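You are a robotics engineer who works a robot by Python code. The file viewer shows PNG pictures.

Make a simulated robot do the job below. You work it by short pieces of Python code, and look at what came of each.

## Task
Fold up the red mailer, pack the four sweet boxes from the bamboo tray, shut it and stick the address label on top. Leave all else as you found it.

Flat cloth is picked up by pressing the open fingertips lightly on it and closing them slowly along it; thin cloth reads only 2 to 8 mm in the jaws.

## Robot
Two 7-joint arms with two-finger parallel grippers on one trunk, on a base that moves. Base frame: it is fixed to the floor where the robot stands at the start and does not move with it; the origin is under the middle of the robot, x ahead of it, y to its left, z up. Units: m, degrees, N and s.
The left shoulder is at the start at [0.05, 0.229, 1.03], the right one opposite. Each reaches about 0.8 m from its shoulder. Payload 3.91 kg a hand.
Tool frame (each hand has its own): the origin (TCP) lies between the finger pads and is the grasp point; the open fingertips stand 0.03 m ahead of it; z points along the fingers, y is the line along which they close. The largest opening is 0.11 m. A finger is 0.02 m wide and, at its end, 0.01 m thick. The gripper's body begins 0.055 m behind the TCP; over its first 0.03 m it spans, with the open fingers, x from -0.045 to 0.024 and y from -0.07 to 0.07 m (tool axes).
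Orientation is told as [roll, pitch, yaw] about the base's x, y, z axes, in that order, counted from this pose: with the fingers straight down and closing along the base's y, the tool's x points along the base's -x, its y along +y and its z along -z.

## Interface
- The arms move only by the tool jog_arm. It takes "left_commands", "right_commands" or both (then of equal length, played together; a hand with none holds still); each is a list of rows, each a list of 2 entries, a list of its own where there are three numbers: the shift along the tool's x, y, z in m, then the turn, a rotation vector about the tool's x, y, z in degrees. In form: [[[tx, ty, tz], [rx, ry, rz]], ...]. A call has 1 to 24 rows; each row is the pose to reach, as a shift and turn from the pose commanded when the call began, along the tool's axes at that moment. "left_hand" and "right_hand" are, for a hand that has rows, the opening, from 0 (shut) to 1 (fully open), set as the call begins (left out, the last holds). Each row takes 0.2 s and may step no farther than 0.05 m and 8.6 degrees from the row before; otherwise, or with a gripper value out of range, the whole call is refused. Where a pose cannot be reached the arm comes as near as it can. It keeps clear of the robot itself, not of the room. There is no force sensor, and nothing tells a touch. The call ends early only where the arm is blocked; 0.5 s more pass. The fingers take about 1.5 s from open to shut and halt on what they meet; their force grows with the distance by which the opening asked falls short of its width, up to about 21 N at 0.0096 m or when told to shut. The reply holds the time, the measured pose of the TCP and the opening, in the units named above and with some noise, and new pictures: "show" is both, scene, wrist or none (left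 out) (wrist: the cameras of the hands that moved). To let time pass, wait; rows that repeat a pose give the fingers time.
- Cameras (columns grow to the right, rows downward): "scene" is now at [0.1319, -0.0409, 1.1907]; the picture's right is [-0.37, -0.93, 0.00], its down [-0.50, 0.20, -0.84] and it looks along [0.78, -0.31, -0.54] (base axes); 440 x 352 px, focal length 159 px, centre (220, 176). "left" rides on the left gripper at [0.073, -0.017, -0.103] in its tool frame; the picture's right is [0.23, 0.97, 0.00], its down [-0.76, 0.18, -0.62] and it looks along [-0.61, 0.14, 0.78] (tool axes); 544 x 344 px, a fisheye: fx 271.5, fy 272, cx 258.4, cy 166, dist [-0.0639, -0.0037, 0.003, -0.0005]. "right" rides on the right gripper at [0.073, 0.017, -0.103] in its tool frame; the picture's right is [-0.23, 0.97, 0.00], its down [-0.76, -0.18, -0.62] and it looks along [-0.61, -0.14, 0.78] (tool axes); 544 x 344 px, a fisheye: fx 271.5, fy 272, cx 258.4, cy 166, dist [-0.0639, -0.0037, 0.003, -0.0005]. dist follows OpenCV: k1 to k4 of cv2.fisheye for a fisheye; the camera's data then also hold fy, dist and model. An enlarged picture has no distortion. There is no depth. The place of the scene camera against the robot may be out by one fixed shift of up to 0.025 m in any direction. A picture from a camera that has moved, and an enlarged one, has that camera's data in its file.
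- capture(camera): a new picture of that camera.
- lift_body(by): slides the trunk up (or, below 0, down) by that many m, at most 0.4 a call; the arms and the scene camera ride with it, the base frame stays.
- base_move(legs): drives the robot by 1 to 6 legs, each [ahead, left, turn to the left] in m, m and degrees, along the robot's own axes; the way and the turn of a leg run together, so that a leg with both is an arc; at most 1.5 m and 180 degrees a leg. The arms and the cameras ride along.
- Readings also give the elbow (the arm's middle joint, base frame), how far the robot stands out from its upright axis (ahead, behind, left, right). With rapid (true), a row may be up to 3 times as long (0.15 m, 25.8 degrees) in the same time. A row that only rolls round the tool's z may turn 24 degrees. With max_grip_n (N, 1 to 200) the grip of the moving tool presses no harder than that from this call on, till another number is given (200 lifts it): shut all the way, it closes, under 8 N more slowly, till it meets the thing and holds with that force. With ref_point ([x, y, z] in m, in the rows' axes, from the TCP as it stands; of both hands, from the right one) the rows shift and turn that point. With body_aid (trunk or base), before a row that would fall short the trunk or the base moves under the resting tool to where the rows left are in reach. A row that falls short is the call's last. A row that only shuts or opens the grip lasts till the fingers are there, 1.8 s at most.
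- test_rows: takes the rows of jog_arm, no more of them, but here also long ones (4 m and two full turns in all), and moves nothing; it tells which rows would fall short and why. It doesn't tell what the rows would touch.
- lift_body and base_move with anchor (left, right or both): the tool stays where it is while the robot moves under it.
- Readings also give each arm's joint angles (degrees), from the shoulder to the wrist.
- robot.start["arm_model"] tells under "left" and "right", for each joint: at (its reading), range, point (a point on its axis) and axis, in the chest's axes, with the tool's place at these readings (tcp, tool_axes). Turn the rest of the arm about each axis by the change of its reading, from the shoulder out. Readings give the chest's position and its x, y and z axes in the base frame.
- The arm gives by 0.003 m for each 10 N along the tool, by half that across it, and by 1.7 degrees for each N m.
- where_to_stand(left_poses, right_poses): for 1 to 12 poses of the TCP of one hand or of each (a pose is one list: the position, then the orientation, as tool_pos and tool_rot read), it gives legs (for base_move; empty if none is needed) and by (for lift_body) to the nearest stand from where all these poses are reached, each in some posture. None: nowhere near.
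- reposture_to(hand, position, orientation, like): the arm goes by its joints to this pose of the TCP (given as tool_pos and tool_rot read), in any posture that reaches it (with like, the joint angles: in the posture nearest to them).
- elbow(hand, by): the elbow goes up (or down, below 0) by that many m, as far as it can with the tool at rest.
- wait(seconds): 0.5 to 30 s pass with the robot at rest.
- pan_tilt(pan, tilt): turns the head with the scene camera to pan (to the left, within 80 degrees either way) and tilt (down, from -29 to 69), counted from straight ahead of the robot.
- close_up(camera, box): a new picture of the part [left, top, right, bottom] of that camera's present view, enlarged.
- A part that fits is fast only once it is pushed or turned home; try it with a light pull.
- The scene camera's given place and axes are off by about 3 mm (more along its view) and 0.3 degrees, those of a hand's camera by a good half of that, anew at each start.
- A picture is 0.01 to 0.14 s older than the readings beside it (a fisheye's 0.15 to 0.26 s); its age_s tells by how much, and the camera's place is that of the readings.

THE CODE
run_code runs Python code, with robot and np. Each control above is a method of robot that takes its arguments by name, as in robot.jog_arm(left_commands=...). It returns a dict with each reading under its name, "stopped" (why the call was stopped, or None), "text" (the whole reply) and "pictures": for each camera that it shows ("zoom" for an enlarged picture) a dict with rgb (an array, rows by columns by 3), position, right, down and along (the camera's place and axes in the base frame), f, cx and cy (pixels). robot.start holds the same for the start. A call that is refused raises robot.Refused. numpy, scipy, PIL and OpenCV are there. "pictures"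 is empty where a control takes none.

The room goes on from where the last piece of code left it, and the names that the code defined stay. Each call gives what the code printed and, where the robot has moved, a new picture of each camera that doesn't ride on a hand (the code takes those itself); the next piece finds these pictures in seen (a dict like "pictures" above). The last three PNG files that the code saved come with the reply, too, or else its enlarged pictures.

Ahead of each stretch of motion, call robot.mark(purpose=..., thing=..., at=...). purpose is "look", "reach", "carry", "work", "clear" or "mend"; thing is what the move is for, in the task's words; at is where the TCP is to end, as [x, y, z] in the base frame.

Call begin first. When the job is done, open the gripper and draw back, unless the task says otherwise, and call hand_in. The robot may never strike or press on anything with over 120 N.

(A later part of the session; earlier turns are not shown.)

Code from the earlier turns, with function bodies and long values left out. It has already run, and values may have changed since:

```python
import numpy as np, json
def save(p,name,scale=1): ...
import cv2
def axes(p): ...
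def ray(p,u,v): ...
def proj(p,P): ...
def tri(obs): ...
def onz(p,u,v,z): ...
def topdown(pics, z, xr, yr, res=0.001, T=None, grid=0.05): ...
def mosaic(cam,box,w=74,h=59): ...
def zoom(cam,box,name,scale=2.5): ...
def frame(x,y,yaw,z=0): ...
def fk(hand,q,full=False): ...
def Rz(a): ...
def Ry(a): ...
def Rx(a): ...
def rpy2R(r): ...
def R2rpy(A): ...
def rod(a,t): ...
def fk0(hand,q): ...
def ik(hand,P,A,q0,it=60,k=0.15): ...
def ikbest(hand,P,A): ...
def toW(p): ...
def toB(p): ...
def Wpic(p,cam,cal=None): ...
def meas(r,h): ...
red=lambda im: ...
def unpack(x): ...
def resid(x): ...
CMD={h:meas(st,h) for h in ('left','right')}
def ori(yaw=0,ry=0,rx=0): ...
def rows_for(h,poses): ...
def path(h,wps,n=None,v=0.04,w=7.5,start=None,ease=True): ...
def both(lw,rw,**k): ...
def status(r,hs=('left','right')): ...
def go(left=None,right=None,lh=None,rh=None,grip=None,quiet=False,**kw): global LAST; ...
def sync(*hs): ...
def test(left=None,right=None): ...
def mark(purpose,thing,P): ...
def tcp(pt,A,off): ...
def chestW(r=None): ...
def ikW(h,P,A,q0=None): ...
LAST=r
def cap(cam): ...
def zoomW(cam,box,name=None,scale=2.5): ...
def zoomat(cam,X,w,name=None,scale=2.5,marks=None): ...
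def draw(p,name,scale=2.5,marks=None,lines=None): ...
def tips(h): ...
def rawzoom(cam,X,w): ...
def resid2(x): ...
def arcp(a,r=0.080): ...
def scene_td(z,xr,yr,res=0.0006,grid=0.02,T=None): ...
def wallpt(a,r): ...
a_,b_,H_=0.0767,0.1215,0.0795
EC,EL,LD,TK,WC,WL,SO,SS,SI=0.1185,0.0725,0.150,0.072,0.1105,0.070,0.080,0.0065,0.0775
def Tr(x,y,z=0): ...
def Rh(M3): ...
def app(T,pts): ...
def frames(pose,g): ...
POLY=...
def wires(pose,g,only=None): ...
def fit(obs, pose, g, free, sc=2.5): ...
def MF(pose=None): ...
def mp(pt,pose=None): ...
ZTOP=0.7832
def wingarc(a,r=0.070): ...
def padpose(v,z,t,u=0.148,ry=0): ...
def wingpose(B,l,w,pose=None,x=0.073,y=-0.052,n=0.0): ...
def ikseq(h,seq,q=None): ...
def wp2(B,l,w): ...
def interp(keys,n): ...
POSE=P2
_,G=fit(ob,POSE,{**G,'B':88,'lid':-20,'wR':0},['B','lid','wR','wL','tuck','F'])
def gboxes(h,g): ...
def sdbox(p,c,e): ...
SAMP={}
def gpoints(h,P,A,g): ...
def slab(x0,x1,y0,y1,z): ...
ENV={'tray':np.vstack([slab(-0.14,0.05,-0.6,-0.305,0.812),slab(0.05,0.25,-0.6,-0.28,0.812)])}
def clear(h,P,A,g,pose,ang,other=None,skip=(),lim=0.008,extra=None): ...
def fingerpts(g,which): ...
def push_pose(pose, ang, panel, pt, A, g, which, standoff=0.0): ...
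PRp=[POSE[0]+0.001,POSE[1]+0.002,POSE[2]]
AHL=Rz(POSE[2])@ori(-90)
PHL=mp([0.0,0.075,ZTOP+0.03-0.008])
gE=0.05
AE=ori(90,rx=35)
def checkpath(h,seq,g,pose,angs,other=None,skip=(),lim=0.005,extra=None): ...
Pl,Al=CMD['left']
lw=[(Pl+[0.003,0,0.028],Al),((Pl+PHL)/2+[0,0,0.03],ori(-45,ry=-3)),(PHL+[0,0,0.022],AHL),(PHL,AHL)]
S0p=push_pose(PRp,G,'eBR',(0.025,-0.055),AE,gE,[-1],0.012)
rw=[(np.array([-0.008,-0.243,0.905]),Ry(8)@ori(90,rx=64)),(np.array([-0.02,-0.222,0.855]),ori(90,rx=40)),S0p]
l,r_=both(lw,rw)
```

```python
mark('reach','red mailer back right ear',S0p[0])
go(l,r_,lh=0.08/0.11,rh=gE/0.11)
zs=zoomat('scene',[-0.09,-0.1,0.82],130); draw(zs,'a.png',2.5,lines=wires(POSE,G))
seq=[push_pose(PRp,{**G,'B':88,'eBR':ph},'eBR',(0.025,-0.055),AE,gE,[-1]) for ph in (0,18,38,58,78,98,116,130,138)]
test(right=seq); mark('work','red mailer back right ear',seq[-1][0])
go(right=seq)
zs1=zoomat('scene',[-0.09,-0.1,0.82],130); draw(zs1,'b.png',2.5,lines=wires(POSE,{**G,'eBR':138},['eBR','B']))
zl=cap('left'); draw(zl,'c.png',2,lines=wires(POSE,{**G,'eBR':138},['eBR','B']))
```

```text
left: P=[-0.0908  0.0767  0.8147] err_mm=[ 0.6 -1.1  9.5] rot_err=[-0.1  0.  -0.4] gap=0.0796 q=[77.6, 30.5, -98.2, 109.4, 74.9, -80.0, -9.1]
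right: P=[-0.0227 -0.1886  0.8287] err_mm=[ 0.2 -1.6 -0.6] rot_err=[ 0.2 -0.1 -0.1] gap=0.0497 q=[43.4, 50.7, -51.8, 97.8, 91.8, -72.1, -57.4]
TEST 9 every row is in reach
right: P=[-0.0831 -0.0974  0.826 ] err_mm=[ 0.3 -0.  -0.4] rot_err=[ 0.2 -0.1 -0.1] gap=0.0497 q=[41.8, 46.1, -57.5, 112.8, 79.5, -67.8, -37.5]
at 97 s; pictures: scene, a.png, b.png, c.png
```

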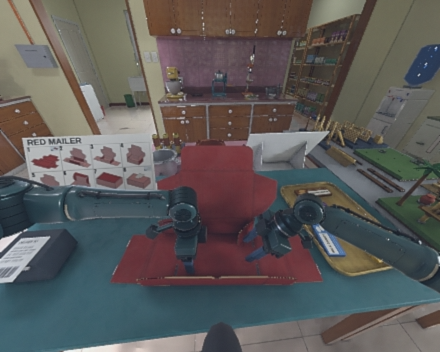

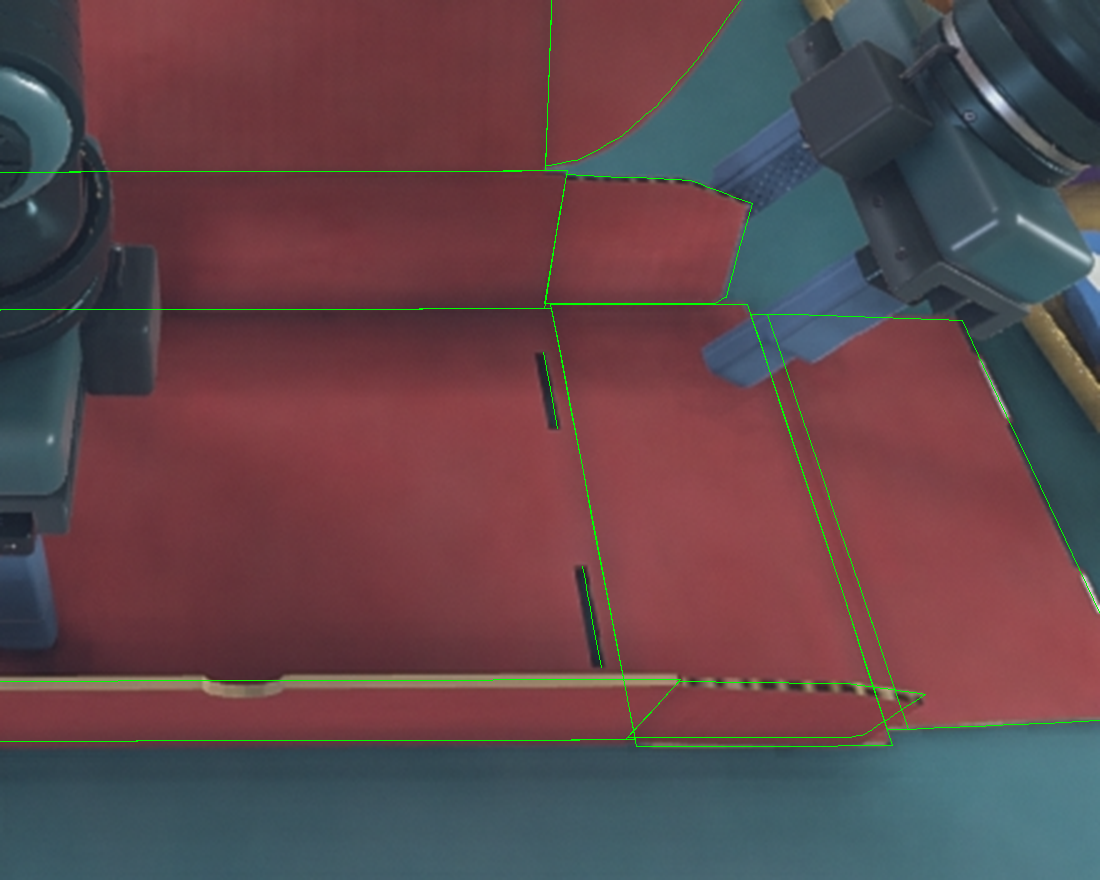

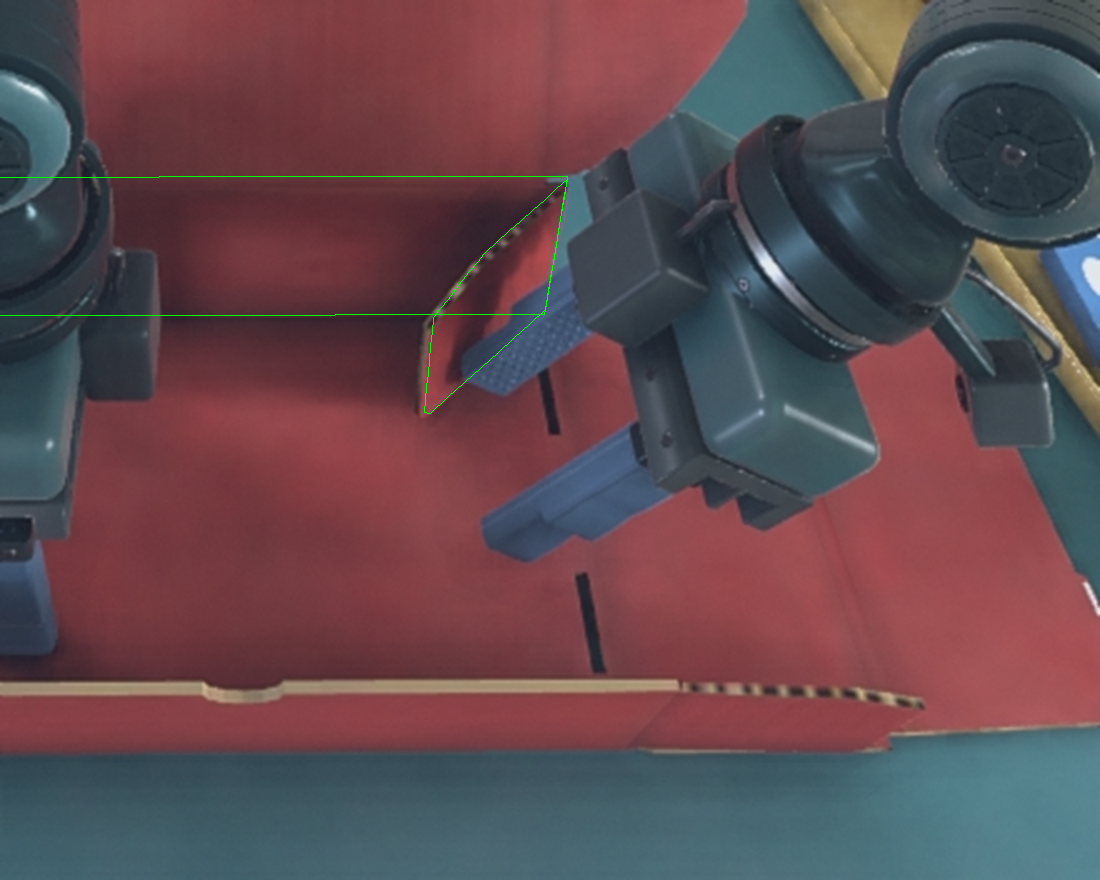

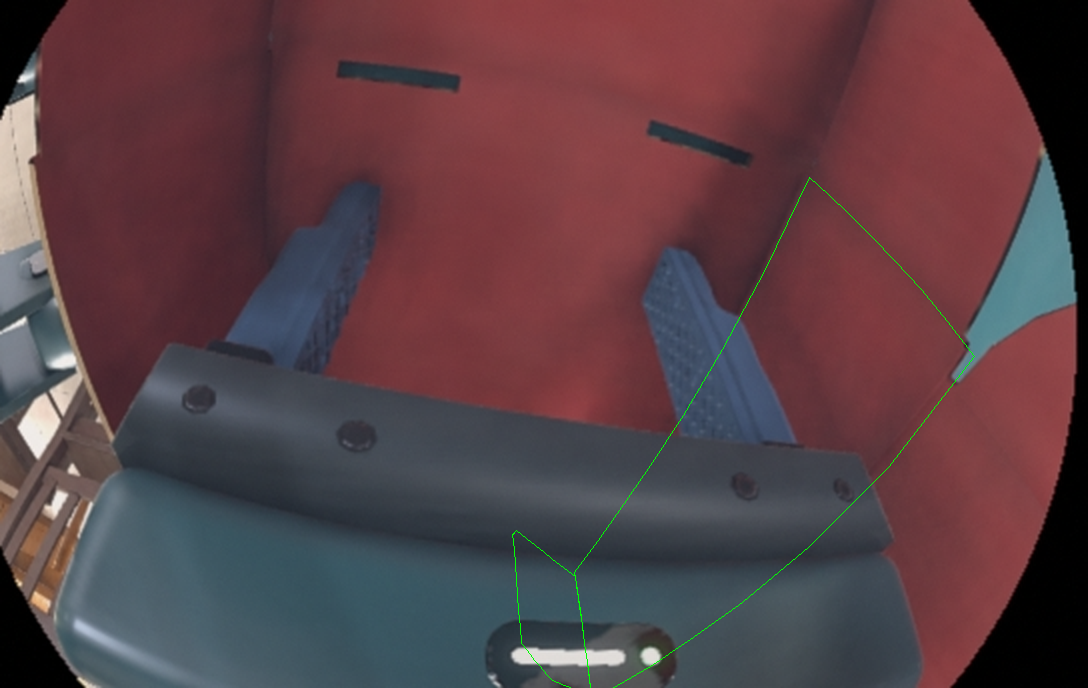

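```python
Pr,Ar=CMD['right']
G['eBR']=94
F0=push_pose(PRp,G,'eFR',(-0.06,-0.055),AE,0,[1,-1],0.010)
rw=[(Pr+[-0.008,-0.05,0.012],AE),(np.array([-0.125,-0.183,0.895]),AE),(np.array([F0[0][0]-0.002,-0.187,0.902]),AE),F0]
seq=path('right',rw,v=0.03); test(right=seq)
checkpath('right',seq[3:],0.0,PRp,G,(PHL,AHL,0.08))
mark('reach','red mailer front right ear',F0[0])
go(right=seq,rh=0)
zs=zoomat('scene',[-0.07,-0.1,0.82],130); draw(zs,'a.png',2.5,lines=wires(POSE,G))
```

```text
TEST 10 every row is in reach
right: P=[-0.1977 -0.1875  0.858 ] err_mm=[-0.6  0.7 -1.9] rot_err=[ 0.2 -0.2 -0.2] gap=0.0003 q=[27.5, 78.6, -50.1, 137.2, 89.7, -54.9, -42.5]
at 99 s; pictures: scene, a.png
```

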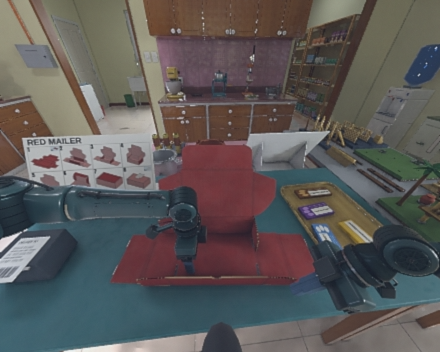

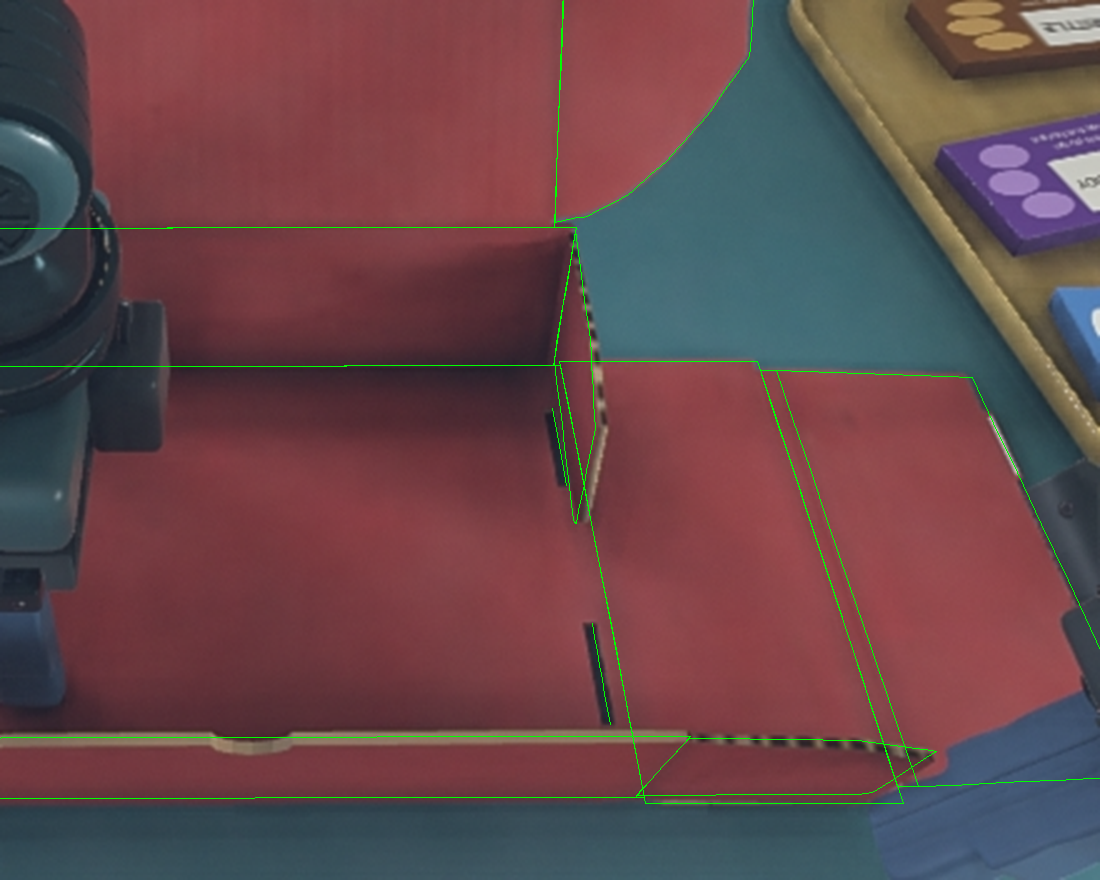

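```python
G['eBR']=90
seq=[push_pose(PRp,{**G,'F':F,'eFR':ph},'eFR',(-z,-0.055),AE,0,[1,-1]) for ph,z,F in ((0,0.06,80),(14,0.06,88),(32,0.06,92),(54,0.055,92),(76,0.046,91),(97,0.036,90),(117,0.028,89),(132,0.025,88),(141,0.025,88))]
test(right=seq); mark('work','red mailer front right ear',seq[-1][0])
go(right=seq)
zs1=zoomat('scene',[-0.12,-0.1,0.82],130); draw(zs1,'a.png',2.5,lines=wires(POSE,{**G,'F':88,'eFR':141},['eFR','F']))
# on to the right side flap's outer edge
AR=Rz(POSE[2])@ori(0,rx=2.4); g=0.09; off=[0,-g/2,0.03]
edge=mp([0,-0.2855,0],PRp); print(edge)
pad=np.array([edge[0],edge[1]-0.004,0.7785]); PR=tcp(pad,AR,off)
Pr,Ar=CMD['right']
rw=[(Pr+[0.012,-0.06,0.012],ori(85,rx=33)),(np.array([-0.098,-0.215,0.865]),ori(50,rx=18)),(PR+[0,0,0.04],ori(8,rx=4)),(PR+[0,0,0.02],AR)]
seq=path('right',rw); test(right=seq)
checkpath('right',seq[2:],[0.03,0.05]+[0.09]*len(seq),PRp,{**G,'F':88,'eFR':92},(PHL,AHL,0.08))
print(clear('right',PR,AR,g,PRp,{**G,'F':88,'eFR':92}))
```

```text
TEST 9 every row is in reach
right: P=[-0.123  -0.0966  0.8263] err_mm=[ 0.9 -0.7 -0.1] rot_err=[ 0.  -0.1  0.1] gap=0.0003 q=[38.7, 49.7, -58.6, 121.1, 76.0, -65.8, -32.4]
[-0.0894 -0.2807  0.    ]
TEST 15 every row is in reach
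['f+tip/sR:1', 'f+tip/tR:2', 'f-tip/iR:4', 'table:-2']
at 102 s; pictures: scene, a.png
```

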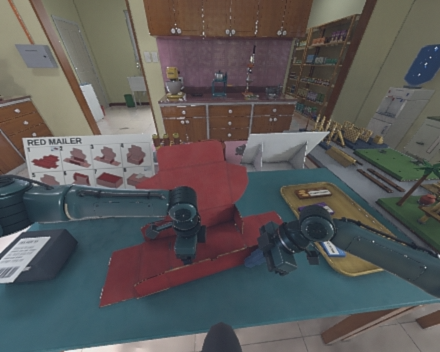

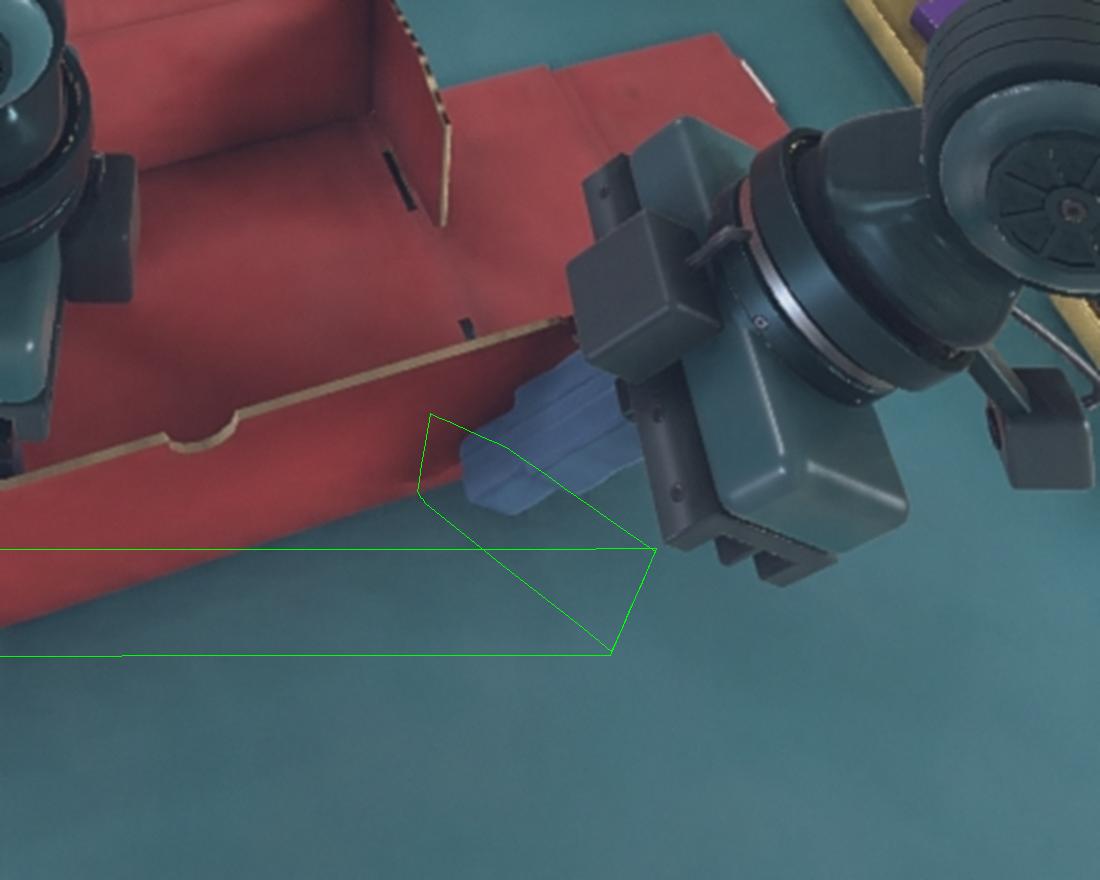

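```python
zs=zoomat('scene',[-0.05,0.03,0.85],250,'a.png',2.5)
zr=cap('right'); save(zr,'b.png',2)
zl=cap('left'); save(zl,'c.png',2); status(LAST)
```

```text
left: P=[-0.0894  0.0804  0.8129] err_mm=[2.  2.6 7.7] rot_err=[ 0.1 -0.1 -0.4] gap=0.0785 q=[78.3, 30.5, -98.7, 109.2, 75.4, -79.8, -9.4]
right: P=[-0.123  -0.0966  0.8263] err_mm=[ 0.9 -0.7 -0.1] rot_err=[ 0.  -0.1  0.1] gap=0.0003 q=[38.7, 49.7, -58.6, 121.1, 76.0, -65.8, -32.4]
at 102 s; pictures: a.png, b.png, c.png
```

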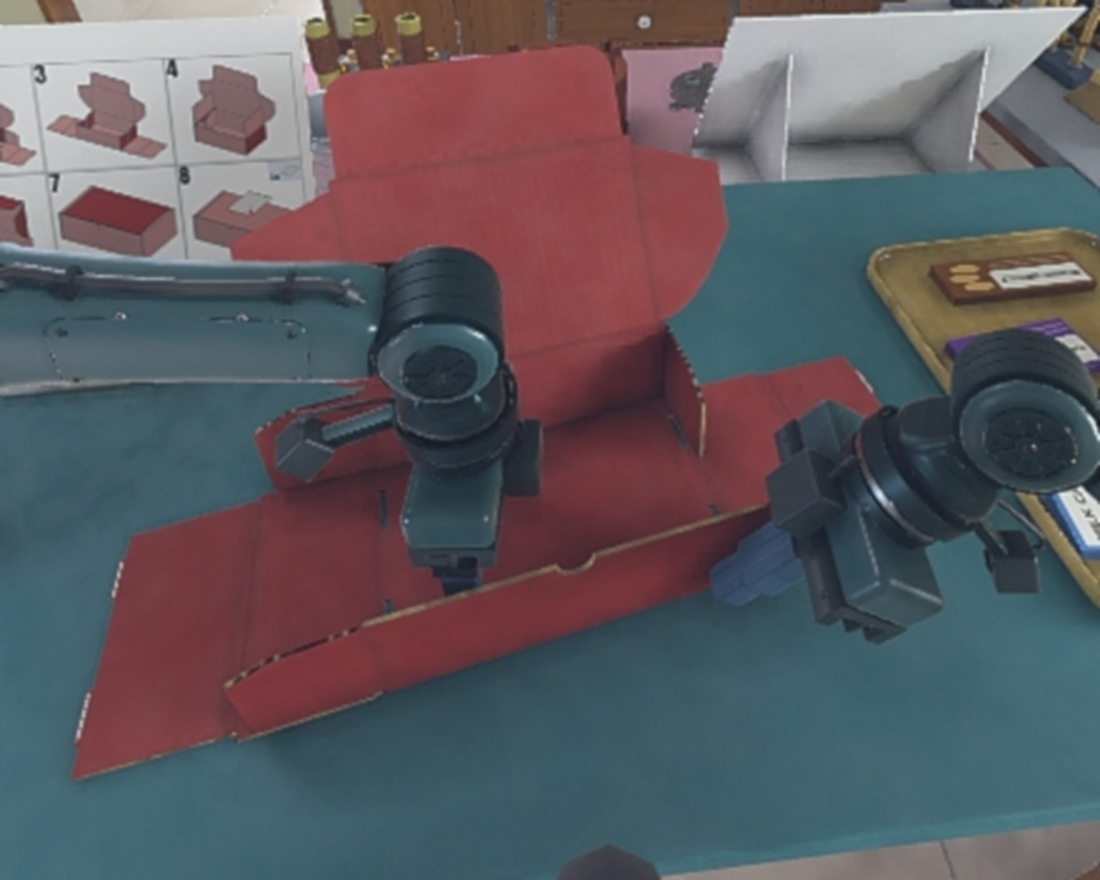

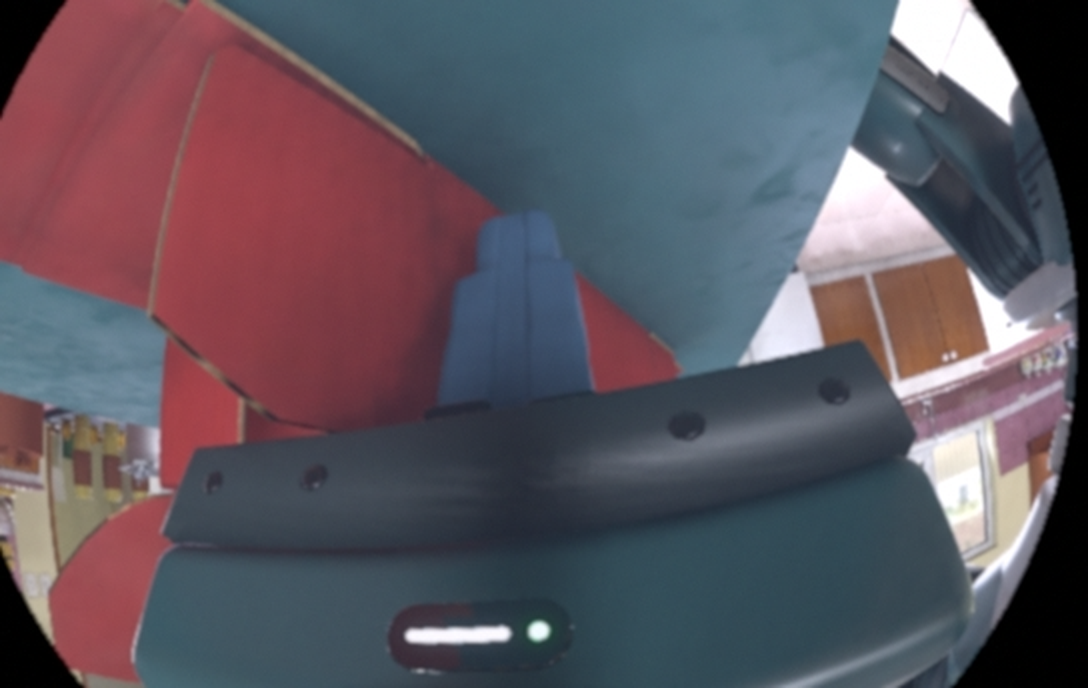

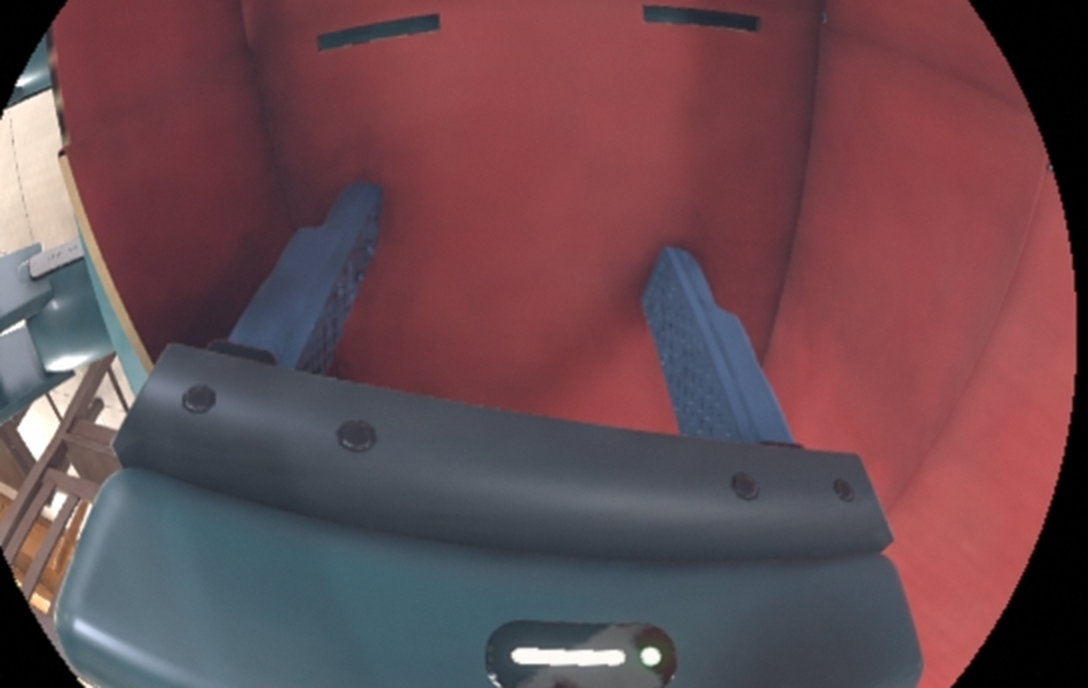

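```python
ob=[(zs,'iL',(-0.071,SI),(73,780)),(zs,'iL',(0.071,SI),(132,538)),(zs,'sL',(-0.0785,SO),(235,742)),(zs,'iR',(0.071,-SI),(842,357)),(zs,'sR',(0.0785,-SO),(755,373)),(zs,'F',(-H_,EC),(364,626)),
 (zs,'lid',(LD,-WC),(629,136)),(zs,'lid',(LD,WC),(331,183)),(zs,'B',(H_,-EC),(668,321)),(zs,'eBR',(0.0615,-EL),(702,403)),(zs1,'F',(-H_,-EC),(569,319))]
POSE,G=fit(ob,[-0.07,0.02,16],{**G,'F':85},['x','y','yaw','F','B','lid','eBR'])
draw(zs,'a.png',2.5,lines=wires(POSE,G))
print(np.linalg.inv(MF())@np.r_[meas(LAST,'left')[0],1])
```

```text
fit [-0.0651  0.0317 16.9936] {'F': 90.8, 'B': 83.2, 'lid': -27.9, 'eBR': 92.3} res [ 1.  1.  1. -0.  3.  0.  3. -1.  1. -2. -2.  1. -1. -1. -1. -1.  1.  0.
  0.  1. -2.  0.]
[-0.009   0.0537  0.8129  1.    ]
at 102 s; pictures: a.png
```

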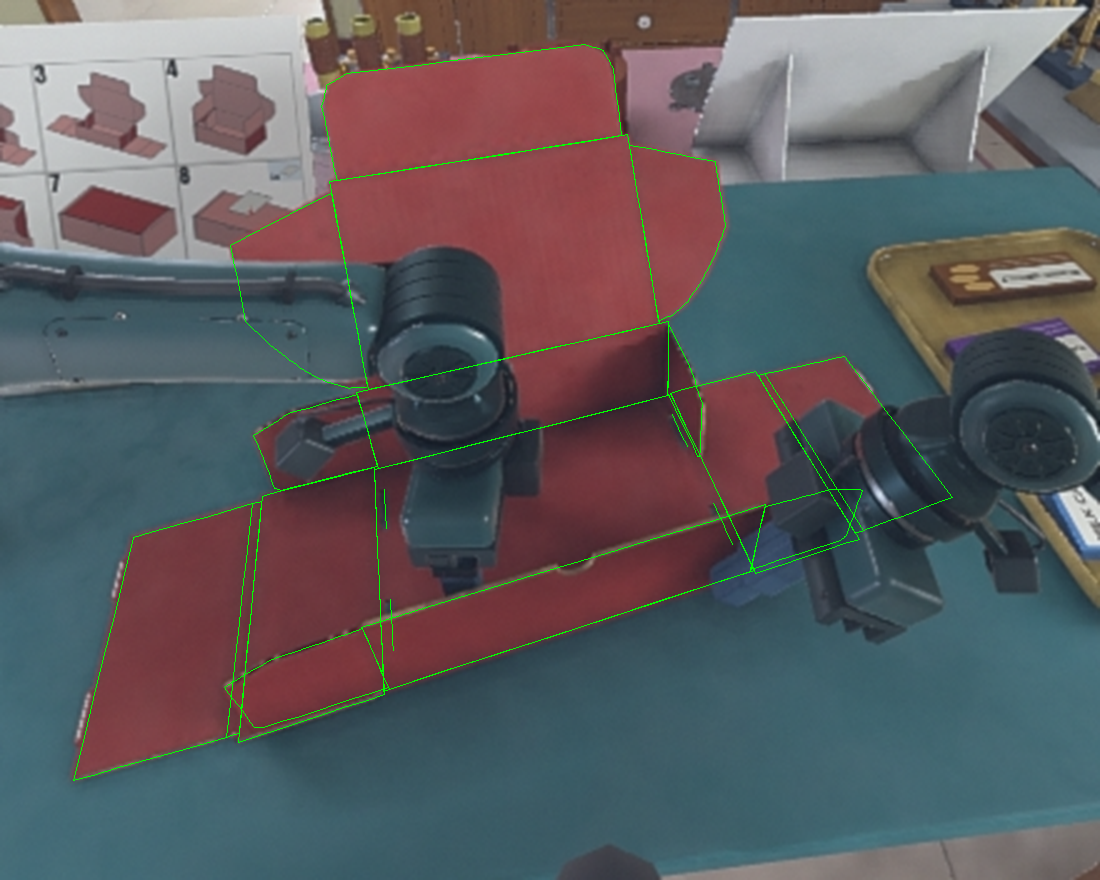

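```python
Pl,Al=CMD['left']; Pr,Ar=CMD['right']
POSE_T=[-0.078,0.026,2.0]
F0=push_pose(POSE_T,{**G,'F':90},'eFR',(-0.02,-0.058),AE,0,[1,-1],0.022)
rr=path('right',[(Pr+[-0.045,-0.02,0.002],AE),F0],n=5)
ll=[(Pl+[0.001,0.001,0.003],Al)]*2+[(Pl+[0.001,0.001,0.003],Rz(-a)@Al) for a in (2,6,10,14,16)]
test(ll,rr); mark('mend','red mailer',F0[0])
go(ll,rr)
zs=zoomat('scene',[-0.07,0.02,0.85],250); draw(zs,'a.png',2.5,lines=wires(POSE_T,G))
```

```text
TEST 7 every row is in reach
left: P=[-0.0887  0.0776  0.8129] err_mm=[ 1.7 -1.1  4.7] rot_err=[0.  0.  0.1] gap=0.0796 q=[78.9, 30.3, -99.5, 109.3, 75.8, -79.1, -24.4]
right: P=[-0.1793 -0.1721  0.8243] err_mm=[ 1.3 -1.   0. ] rot_err=[ 0.  -0.1  0.1] gap=0.0003 q=[28.9, 70.5, -55.4, 131.4, 83.3, -55.5, -41.7]
at 103 s; pictures: scene, a.png
```

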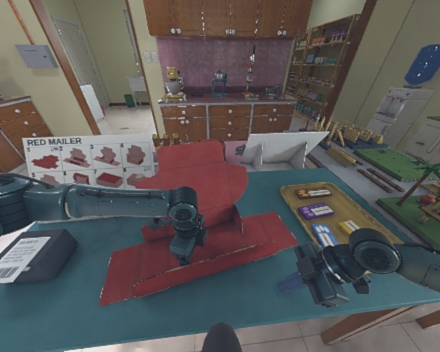

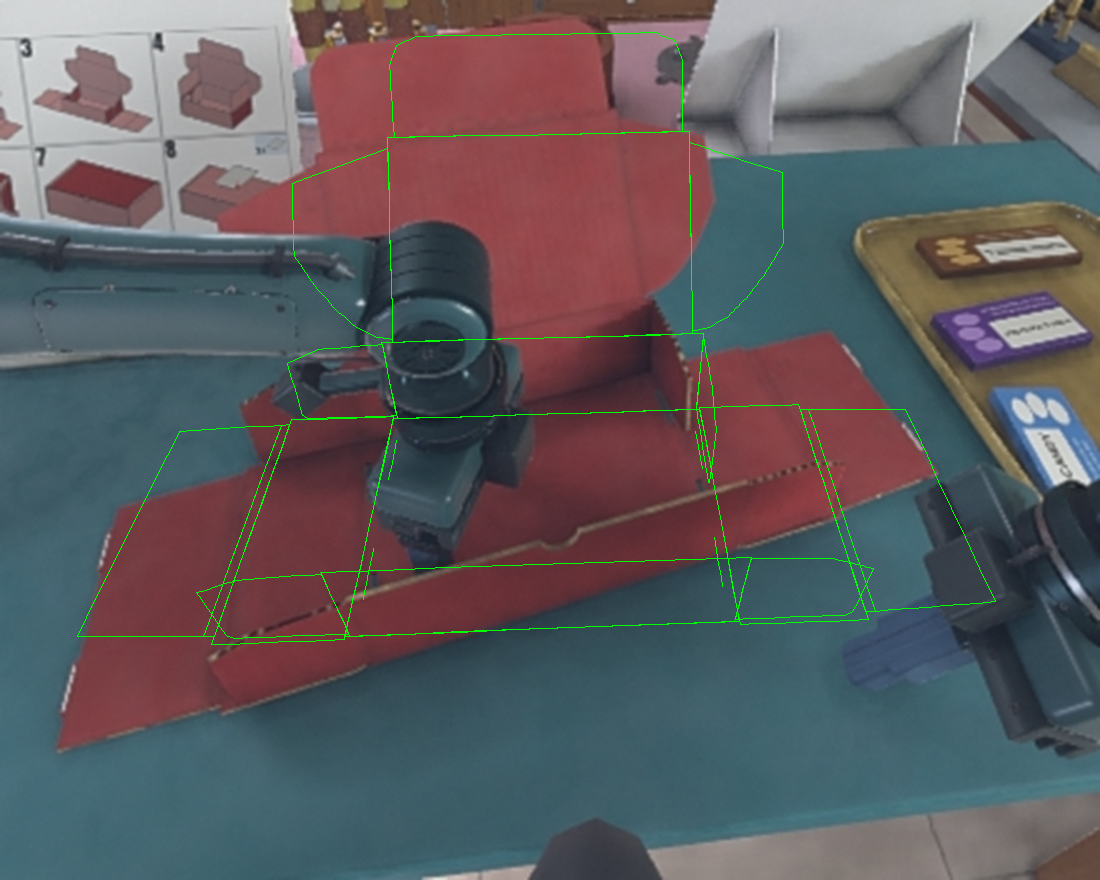

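```python
ob=[(zs,'iL',(-0.071,SI),(57,752)),(zs,'iL',(0.071,SI),(117,510)),(zs,'sL',(-0.0785,SO),(221,714)),(zs,'iR',(0.071,-SI),(831,333)),(zs,'sR',(0.0785,-SO),(742,348)),(zs,'iR',(-0.071,-SI),(937,473)),(zs,'F',(-H_,EC),(347,601)),(zs,'F',(-H_,-EC),(749,483)),(zs,'eFR',(-0.0615,-EL),(843,465))]
POSE,G=fit(ob,POSE,{**G,'eFR':5},['x','y','yaw','F','eFR'])
PRp=[POSE[0]+0.001,POSE[1]+0.002,POSE[2]]; RM=Rz(POSE[2])
AHL=RM@ori(-90); PHL=mp([0.0,0.082,ZTOP+0.03-0.010]); gH=0.10
Pl,Al=CMD['left']
AE=RM@ori(90,rx=35)
F0=push_pose(PRp,G,'eFR',(-0.016,-0.058),AE,0,[1,-1],0.010)
l,r_=both([(Pl+[0,0,0.018],Al),(PHL+[0,0,0.022],AHL),(PHL,AHL)],[(F0[0]+RM@[-0.02,0,0.002],AE),F0])
test(l,r_); checkpath('right',r_,0,PRp,G); checkpath('left',l[:-2],gH,POSE,G)
mark('reach','red mailer front right ear',F0[0])
go(l,r_,lh=gH/0.11)
seq=[push_pose(PRp,{**G,'F':90,'eFR':ph},'eFR',(-0.016,-0.058),AE,0,[1,-1]) for ph in (6,20,36,50)]
mark('work','red mailer front right ear',seq[-1][0])
go(right=seq)
zs=zoomat('scene',[-0.07,-0.05,0.82],150); draw(zs,'a.png',2.5,lines=wires(POSE,{**G,'eFR':50}))
save(cap('right'),'b.png',2)
```

```text
fit [-0.0657  0.0332 16.6067] {'F': 90.3, 'eFR': 2.1} res [-1. -0.  1. -0. -0.  1.  0. -1. -0. -2.  1.  1. -3.  1.  1. -1.  2. -2.]
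TEST 7 every row is in reach
left 1 ['f-mid/F:5']
left: P=[-0.089   0.1124  0.8125] err_mm=[0.2 0.6 9.3] rot_err=[-0.1 -0.  -0.3] gap=0.0996 q=[76.8, 36.7, -97.6, 111.6, 74.3, -79.6, 3.4]
right: P=[-0.0996 -0.1792  0.8201] err_mm=[ 0.3 -1.4 -0.3] rot_err=[ 0.3  0.1 -0.1] gap=0.0003 q=[40.0, 55.8, -55.0, 108.0, 95.1, -74.2, -67.4]
right: P=[-0.0521 -0.1502  0.815 ] err_mm=[-0.6 -0.2 -1.1] rot_err=[ 0.2  0.1 -0.2] gap=0.0003 q=[45.3, 45.4, -56.4, 96.7, 92.9, -77.7, -68.0]
at 106 s; pictures: scene, a.png, b.png
```

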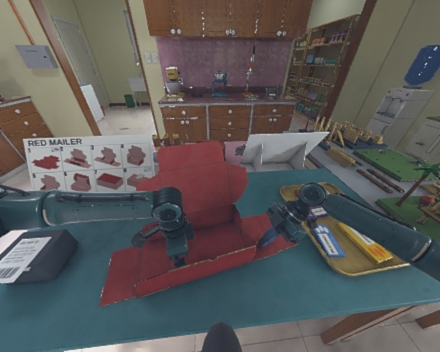

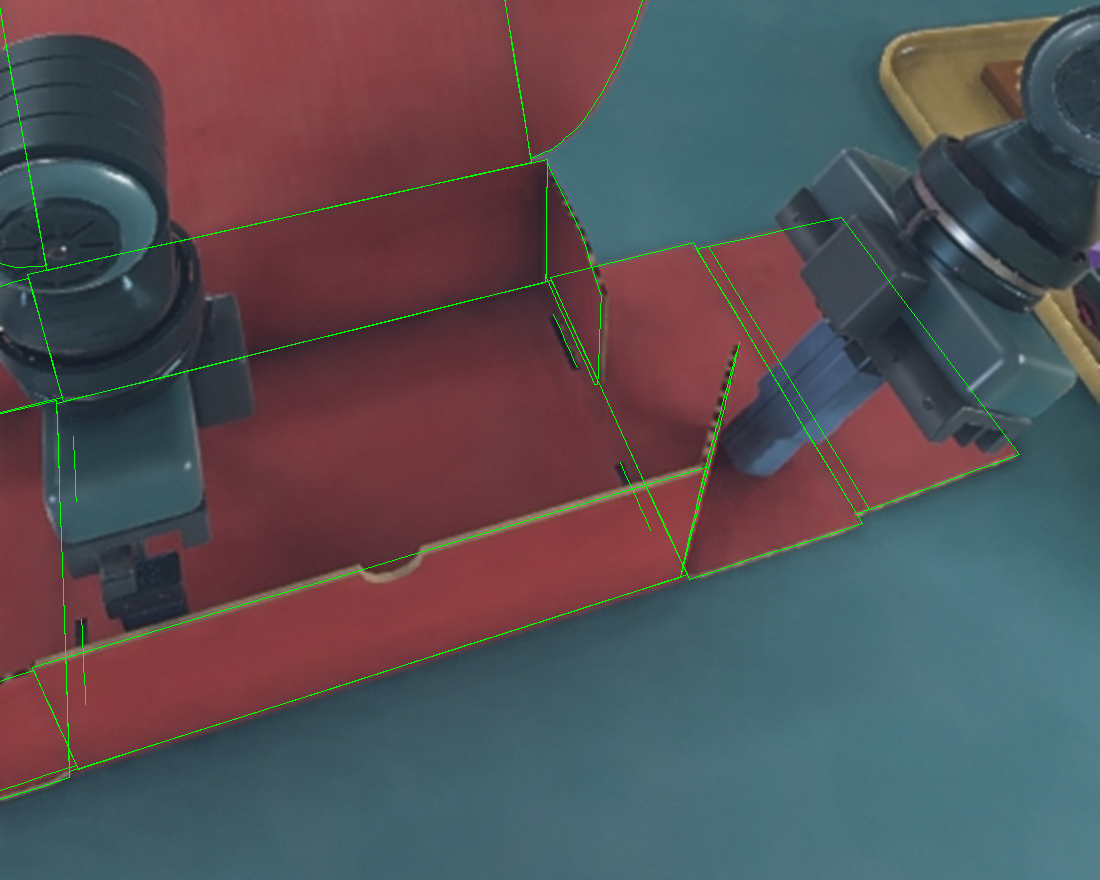

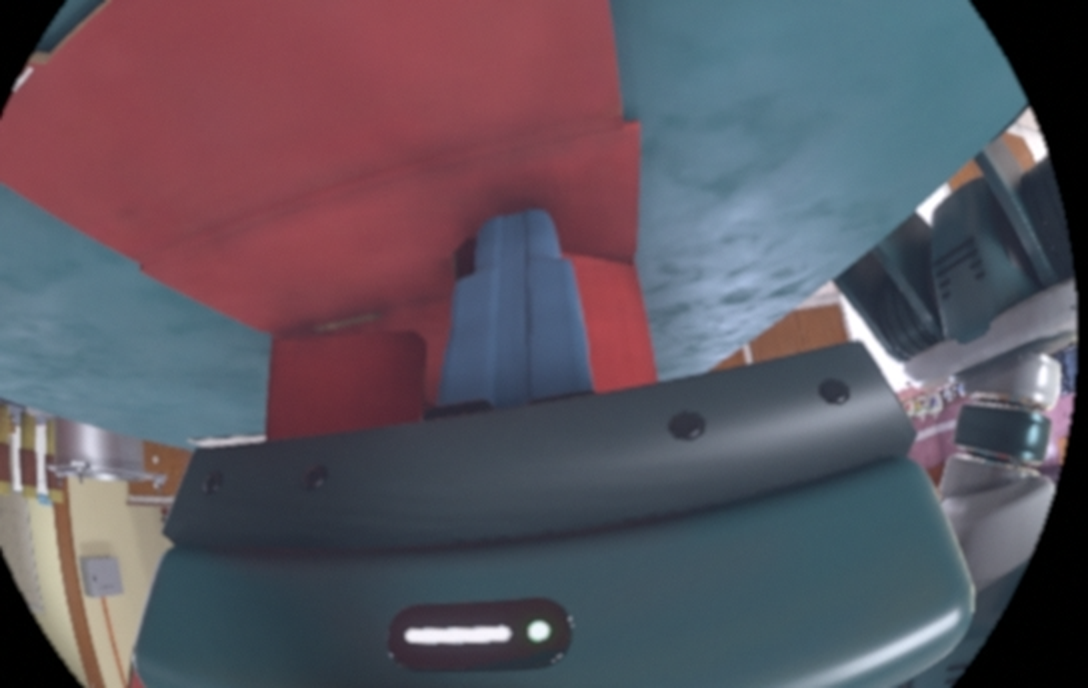

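```python
phs=(66,84,102,119,133,141)
seq=[push_pose(PRp,{**G,'F':90,'eFR':ph},'eFR',(-0.016,-0.053),AE,0,[1,-1]) for ph in phs]
checkpath('right',seq,0,PRp,[{**G,'eFR':ph} for ph in phs],(PHL,AHL,gH),skip=('eFR',))
mark('work','red mailer front right ear',seq[-1][0])
go(right=seq)
zs1=zoomat('scene',[-0.07,-0.05,0.82],150); draw(zs1,'a.png',2.5,lines=wires(POSE,{**G,'eFR':141},['eFR','F']))
G['eFR']=92
AR=RM@ori(0,rx=2.4); g=0.10; off=[0,-g/2,0.03]
pad=mp([0.0,-0.2855-0.005,0.7782],PRp); PR=tcp(pad,AR,off)
Pr,Ar=CMD['right']
rw=[(Pr+RM@[0.012,-0.07,0.014],RM@ori(85,rx=33)),(mp([-0.008,-0.225,0.86],PRp),RM@ori(50,rx=18)),(PR+[0,0,0.04],RM@ori(8,rx=4)),(PR+[0,0,0.02],AR)]
seq=path('right',rw); test(right=seq)
checkpath('right',seq[1:],[0.02,0.035,0.05,0.065,0.08,0.095]+[0.1]*len(seq),PRp,G,(PHL,AHL,gH))
print(pad,clear('right',PR,AR,g,PRp,G))
```

```text
right 0 ['f+tip/sR:4', 'table:6']
right 1 ['f+tip/sR:4', 'table:6']
right 2 ['f-tip/sR:5', 'table:6']
right 3 ['f+tip/base:5', 'table:6']
right 4 ['f+tip/base:5', 'table:6']
right 5 ['f-tip/base:5', 'table:6']
right: P=[-0.067  -0.0737  0.8148] err_mm=[ 1.4 -1.3 -1.3] rot_err=[ 0.2 -0.2 -0.2] gap=0.0003 q=[46.1, 37.0, -59.8, 100.3, 85.6, -75.4, -56.6]
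TEST 15 every row is in reach
[ 0.0183 -0.2432  0.7782] ['f+tip/sR:1', 'f-tip/iR:5', 'table:-2']
at 108 s; pictures: scene, a.png
```

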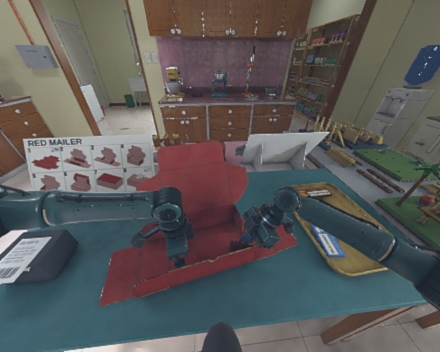

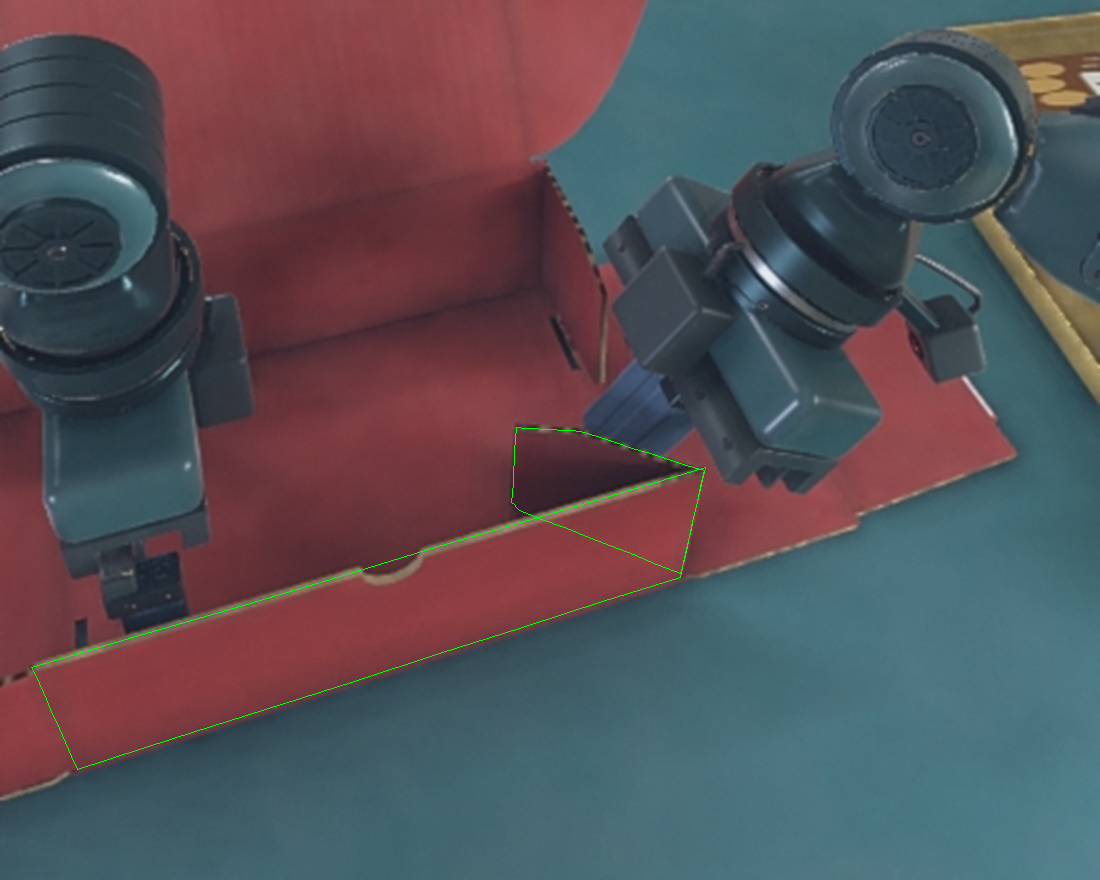

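```python
mark('reach','red mailer right side wall',PR)
go(right=path('right',[rw[0]],n=3,ease=False),quiet=True)
go(right=path('right',rw[1:]),rh=g/0.11)
zs=zoomat('scene',[-0.04,-0.1,0.82],130); draw(zs,'a.png',2.5,lines=wires(POSE,G))
zr=zoomW('right',[60,0,280,220]); draw(zr,'b.png',2,lines=wires(PRp,G))
```

```text
right: P=[ 0.0048 -0.1975  0.83  ] err_mm=[ 0.4 -1.  -0.3] rot_err=[ 0.2  0.1 -0. ] gap=0.0997 q=[58.4, 39.4, -63.8, 94.0, 68.7, -94.7, 31.4]
at 112 s; pictures: scene, a.png, b.png
```

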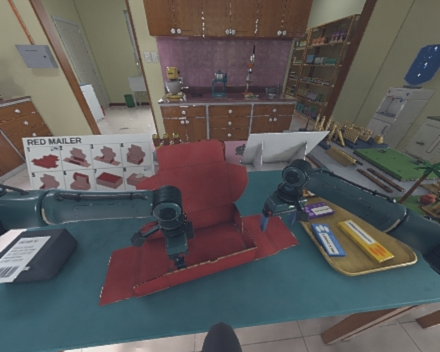

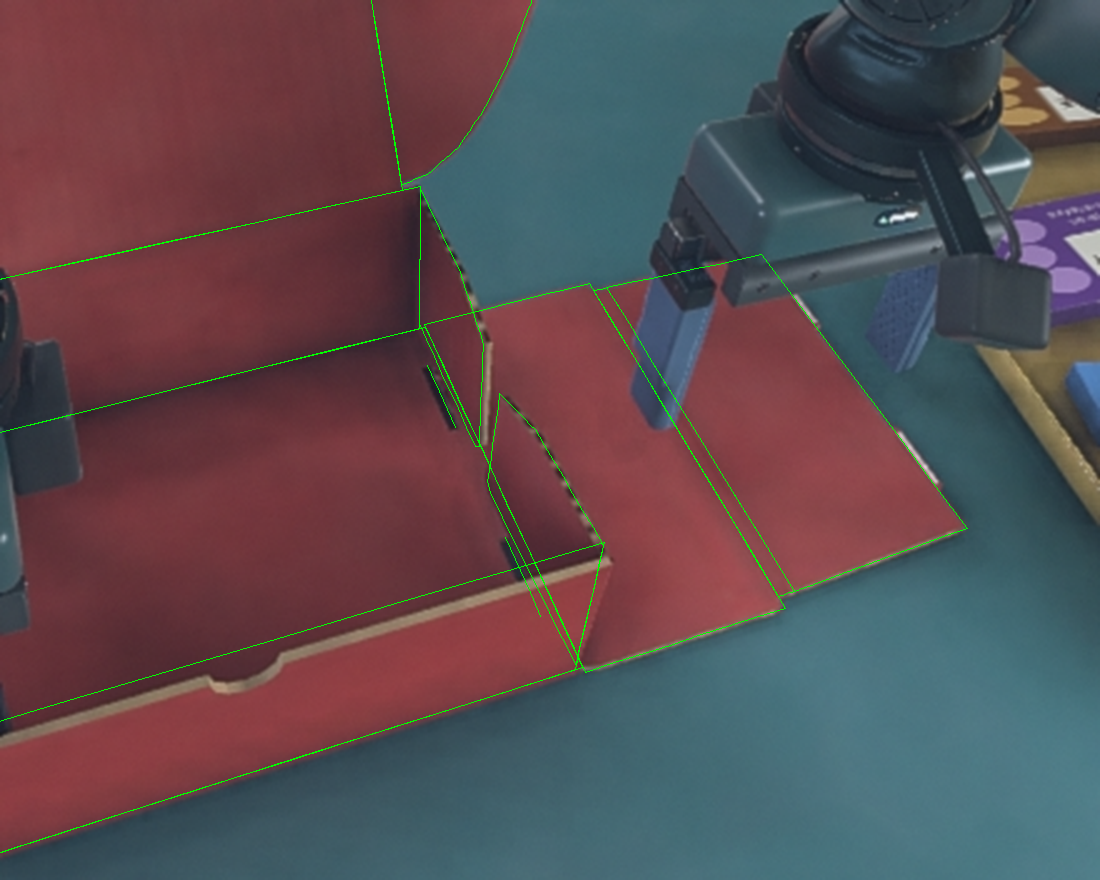

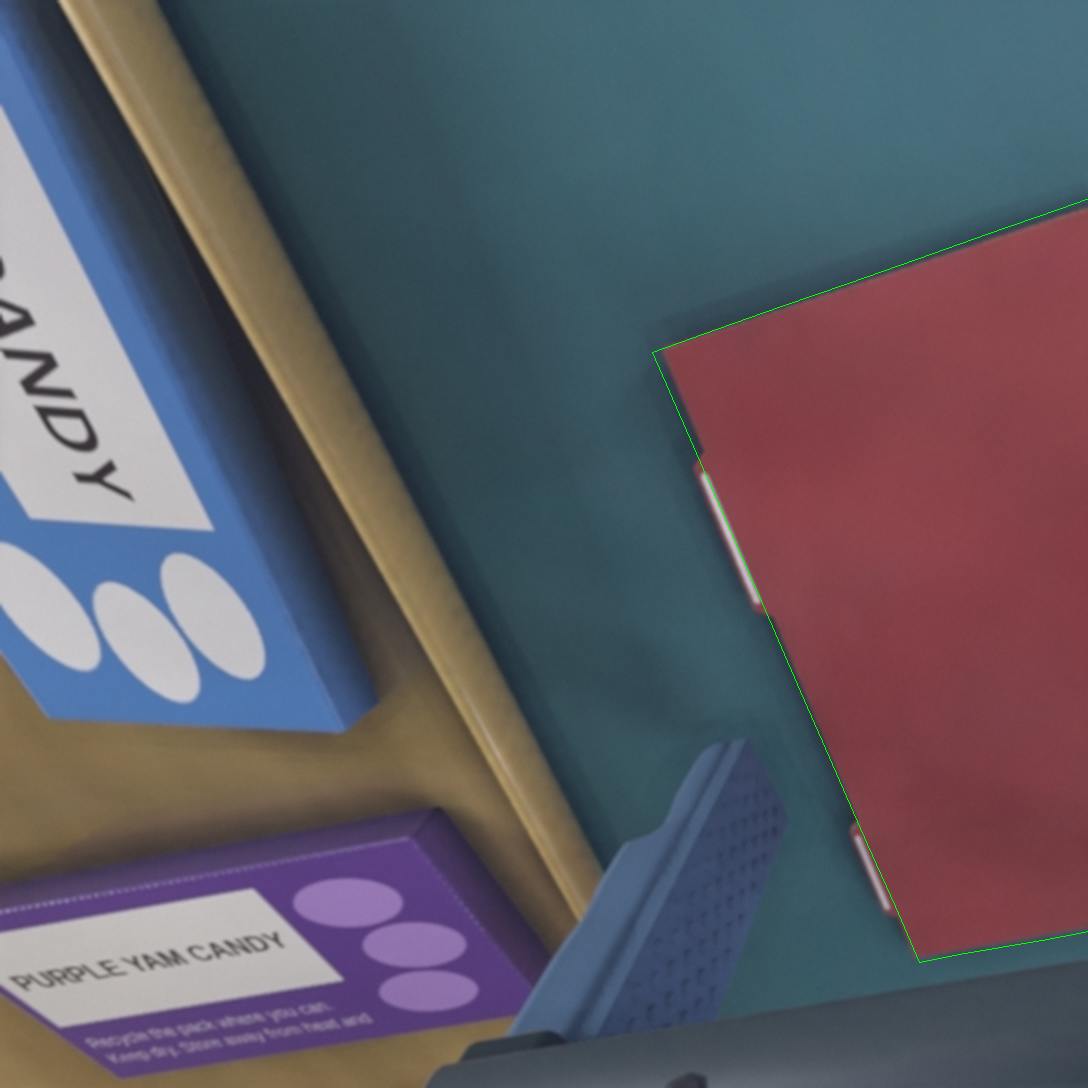

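```python
G['F']=86.5; G['eFR']=91
PR2=PR+RM@[0,0.002,0]
go(right=path('right',[(PR2+[0,0,0.006],AR),(PR2,AR)],n=3,ease=False))
mark('work','red mailer right side wall',PR2+[0,0,0.035])
go(right=[(PR2+RM@[0,0.001,0],AR)],rh=0.078/0.11,grip=4.5)
tp=tips('right'); print(np.array(tp)[[4,5,0]],LAST['time_s'])
zoomW('right',[130,90,230,190],'a.png',2)
Pr,Ar=CMD['right']; P_edge0=Pr+[0,0,0.002]
go(right=[(P_edge0+RM@wingarc(a,0.081),Ar) for a in (1,6,12,18,23)])
zoomW('right',[130,90,230,190],'b.png',2)
zs=zoomat('scene',[-0.02,-0.17,0.80],110); draw(zs,'c.png',2.5,lines=wires(POSE,{**G,'tR':11.5,'iR':11.5},['sR','tR','iR']))
```

```text
right: P=[ 0.0043 -0.1941  0.8145] err_mm=[0.5 0.5 4.2] rot_err=[-0.1 -0.1  0.3] gap=0.0999 q=[57.7, 38.9, -66.0, 92.7, 67.6, -92.0, 31.1]
right: P=[ 0.0043 -0.1958  0.8122] err_mm=[ 0.8 -2.1  1.9] rot_err=[-0.5 -0.4 -0. ] gap=0.0872 q=[57.8, 38.8, -66.2, 92.9, 67.0, -92.2, 31.7]
[[ 0.007  -0.2394  0.7808]
 [ 0.0098 -0.249   0.7805]
 [-0.0179 -0.1559  0.7835]] 114.3
right: P=[ 0.0035 -0.1915  0.8438] err_mm=[ 1.7 -3.6 -0.1] rot_err=[-0.5 -0.4 -0.1] gap=0.0836 q=[60.2, 38.9, -64.5, 95.2, 69.1, -96.2, 33.4]
at 116 s; pictures: scene, a.png, b.png, c.png
```

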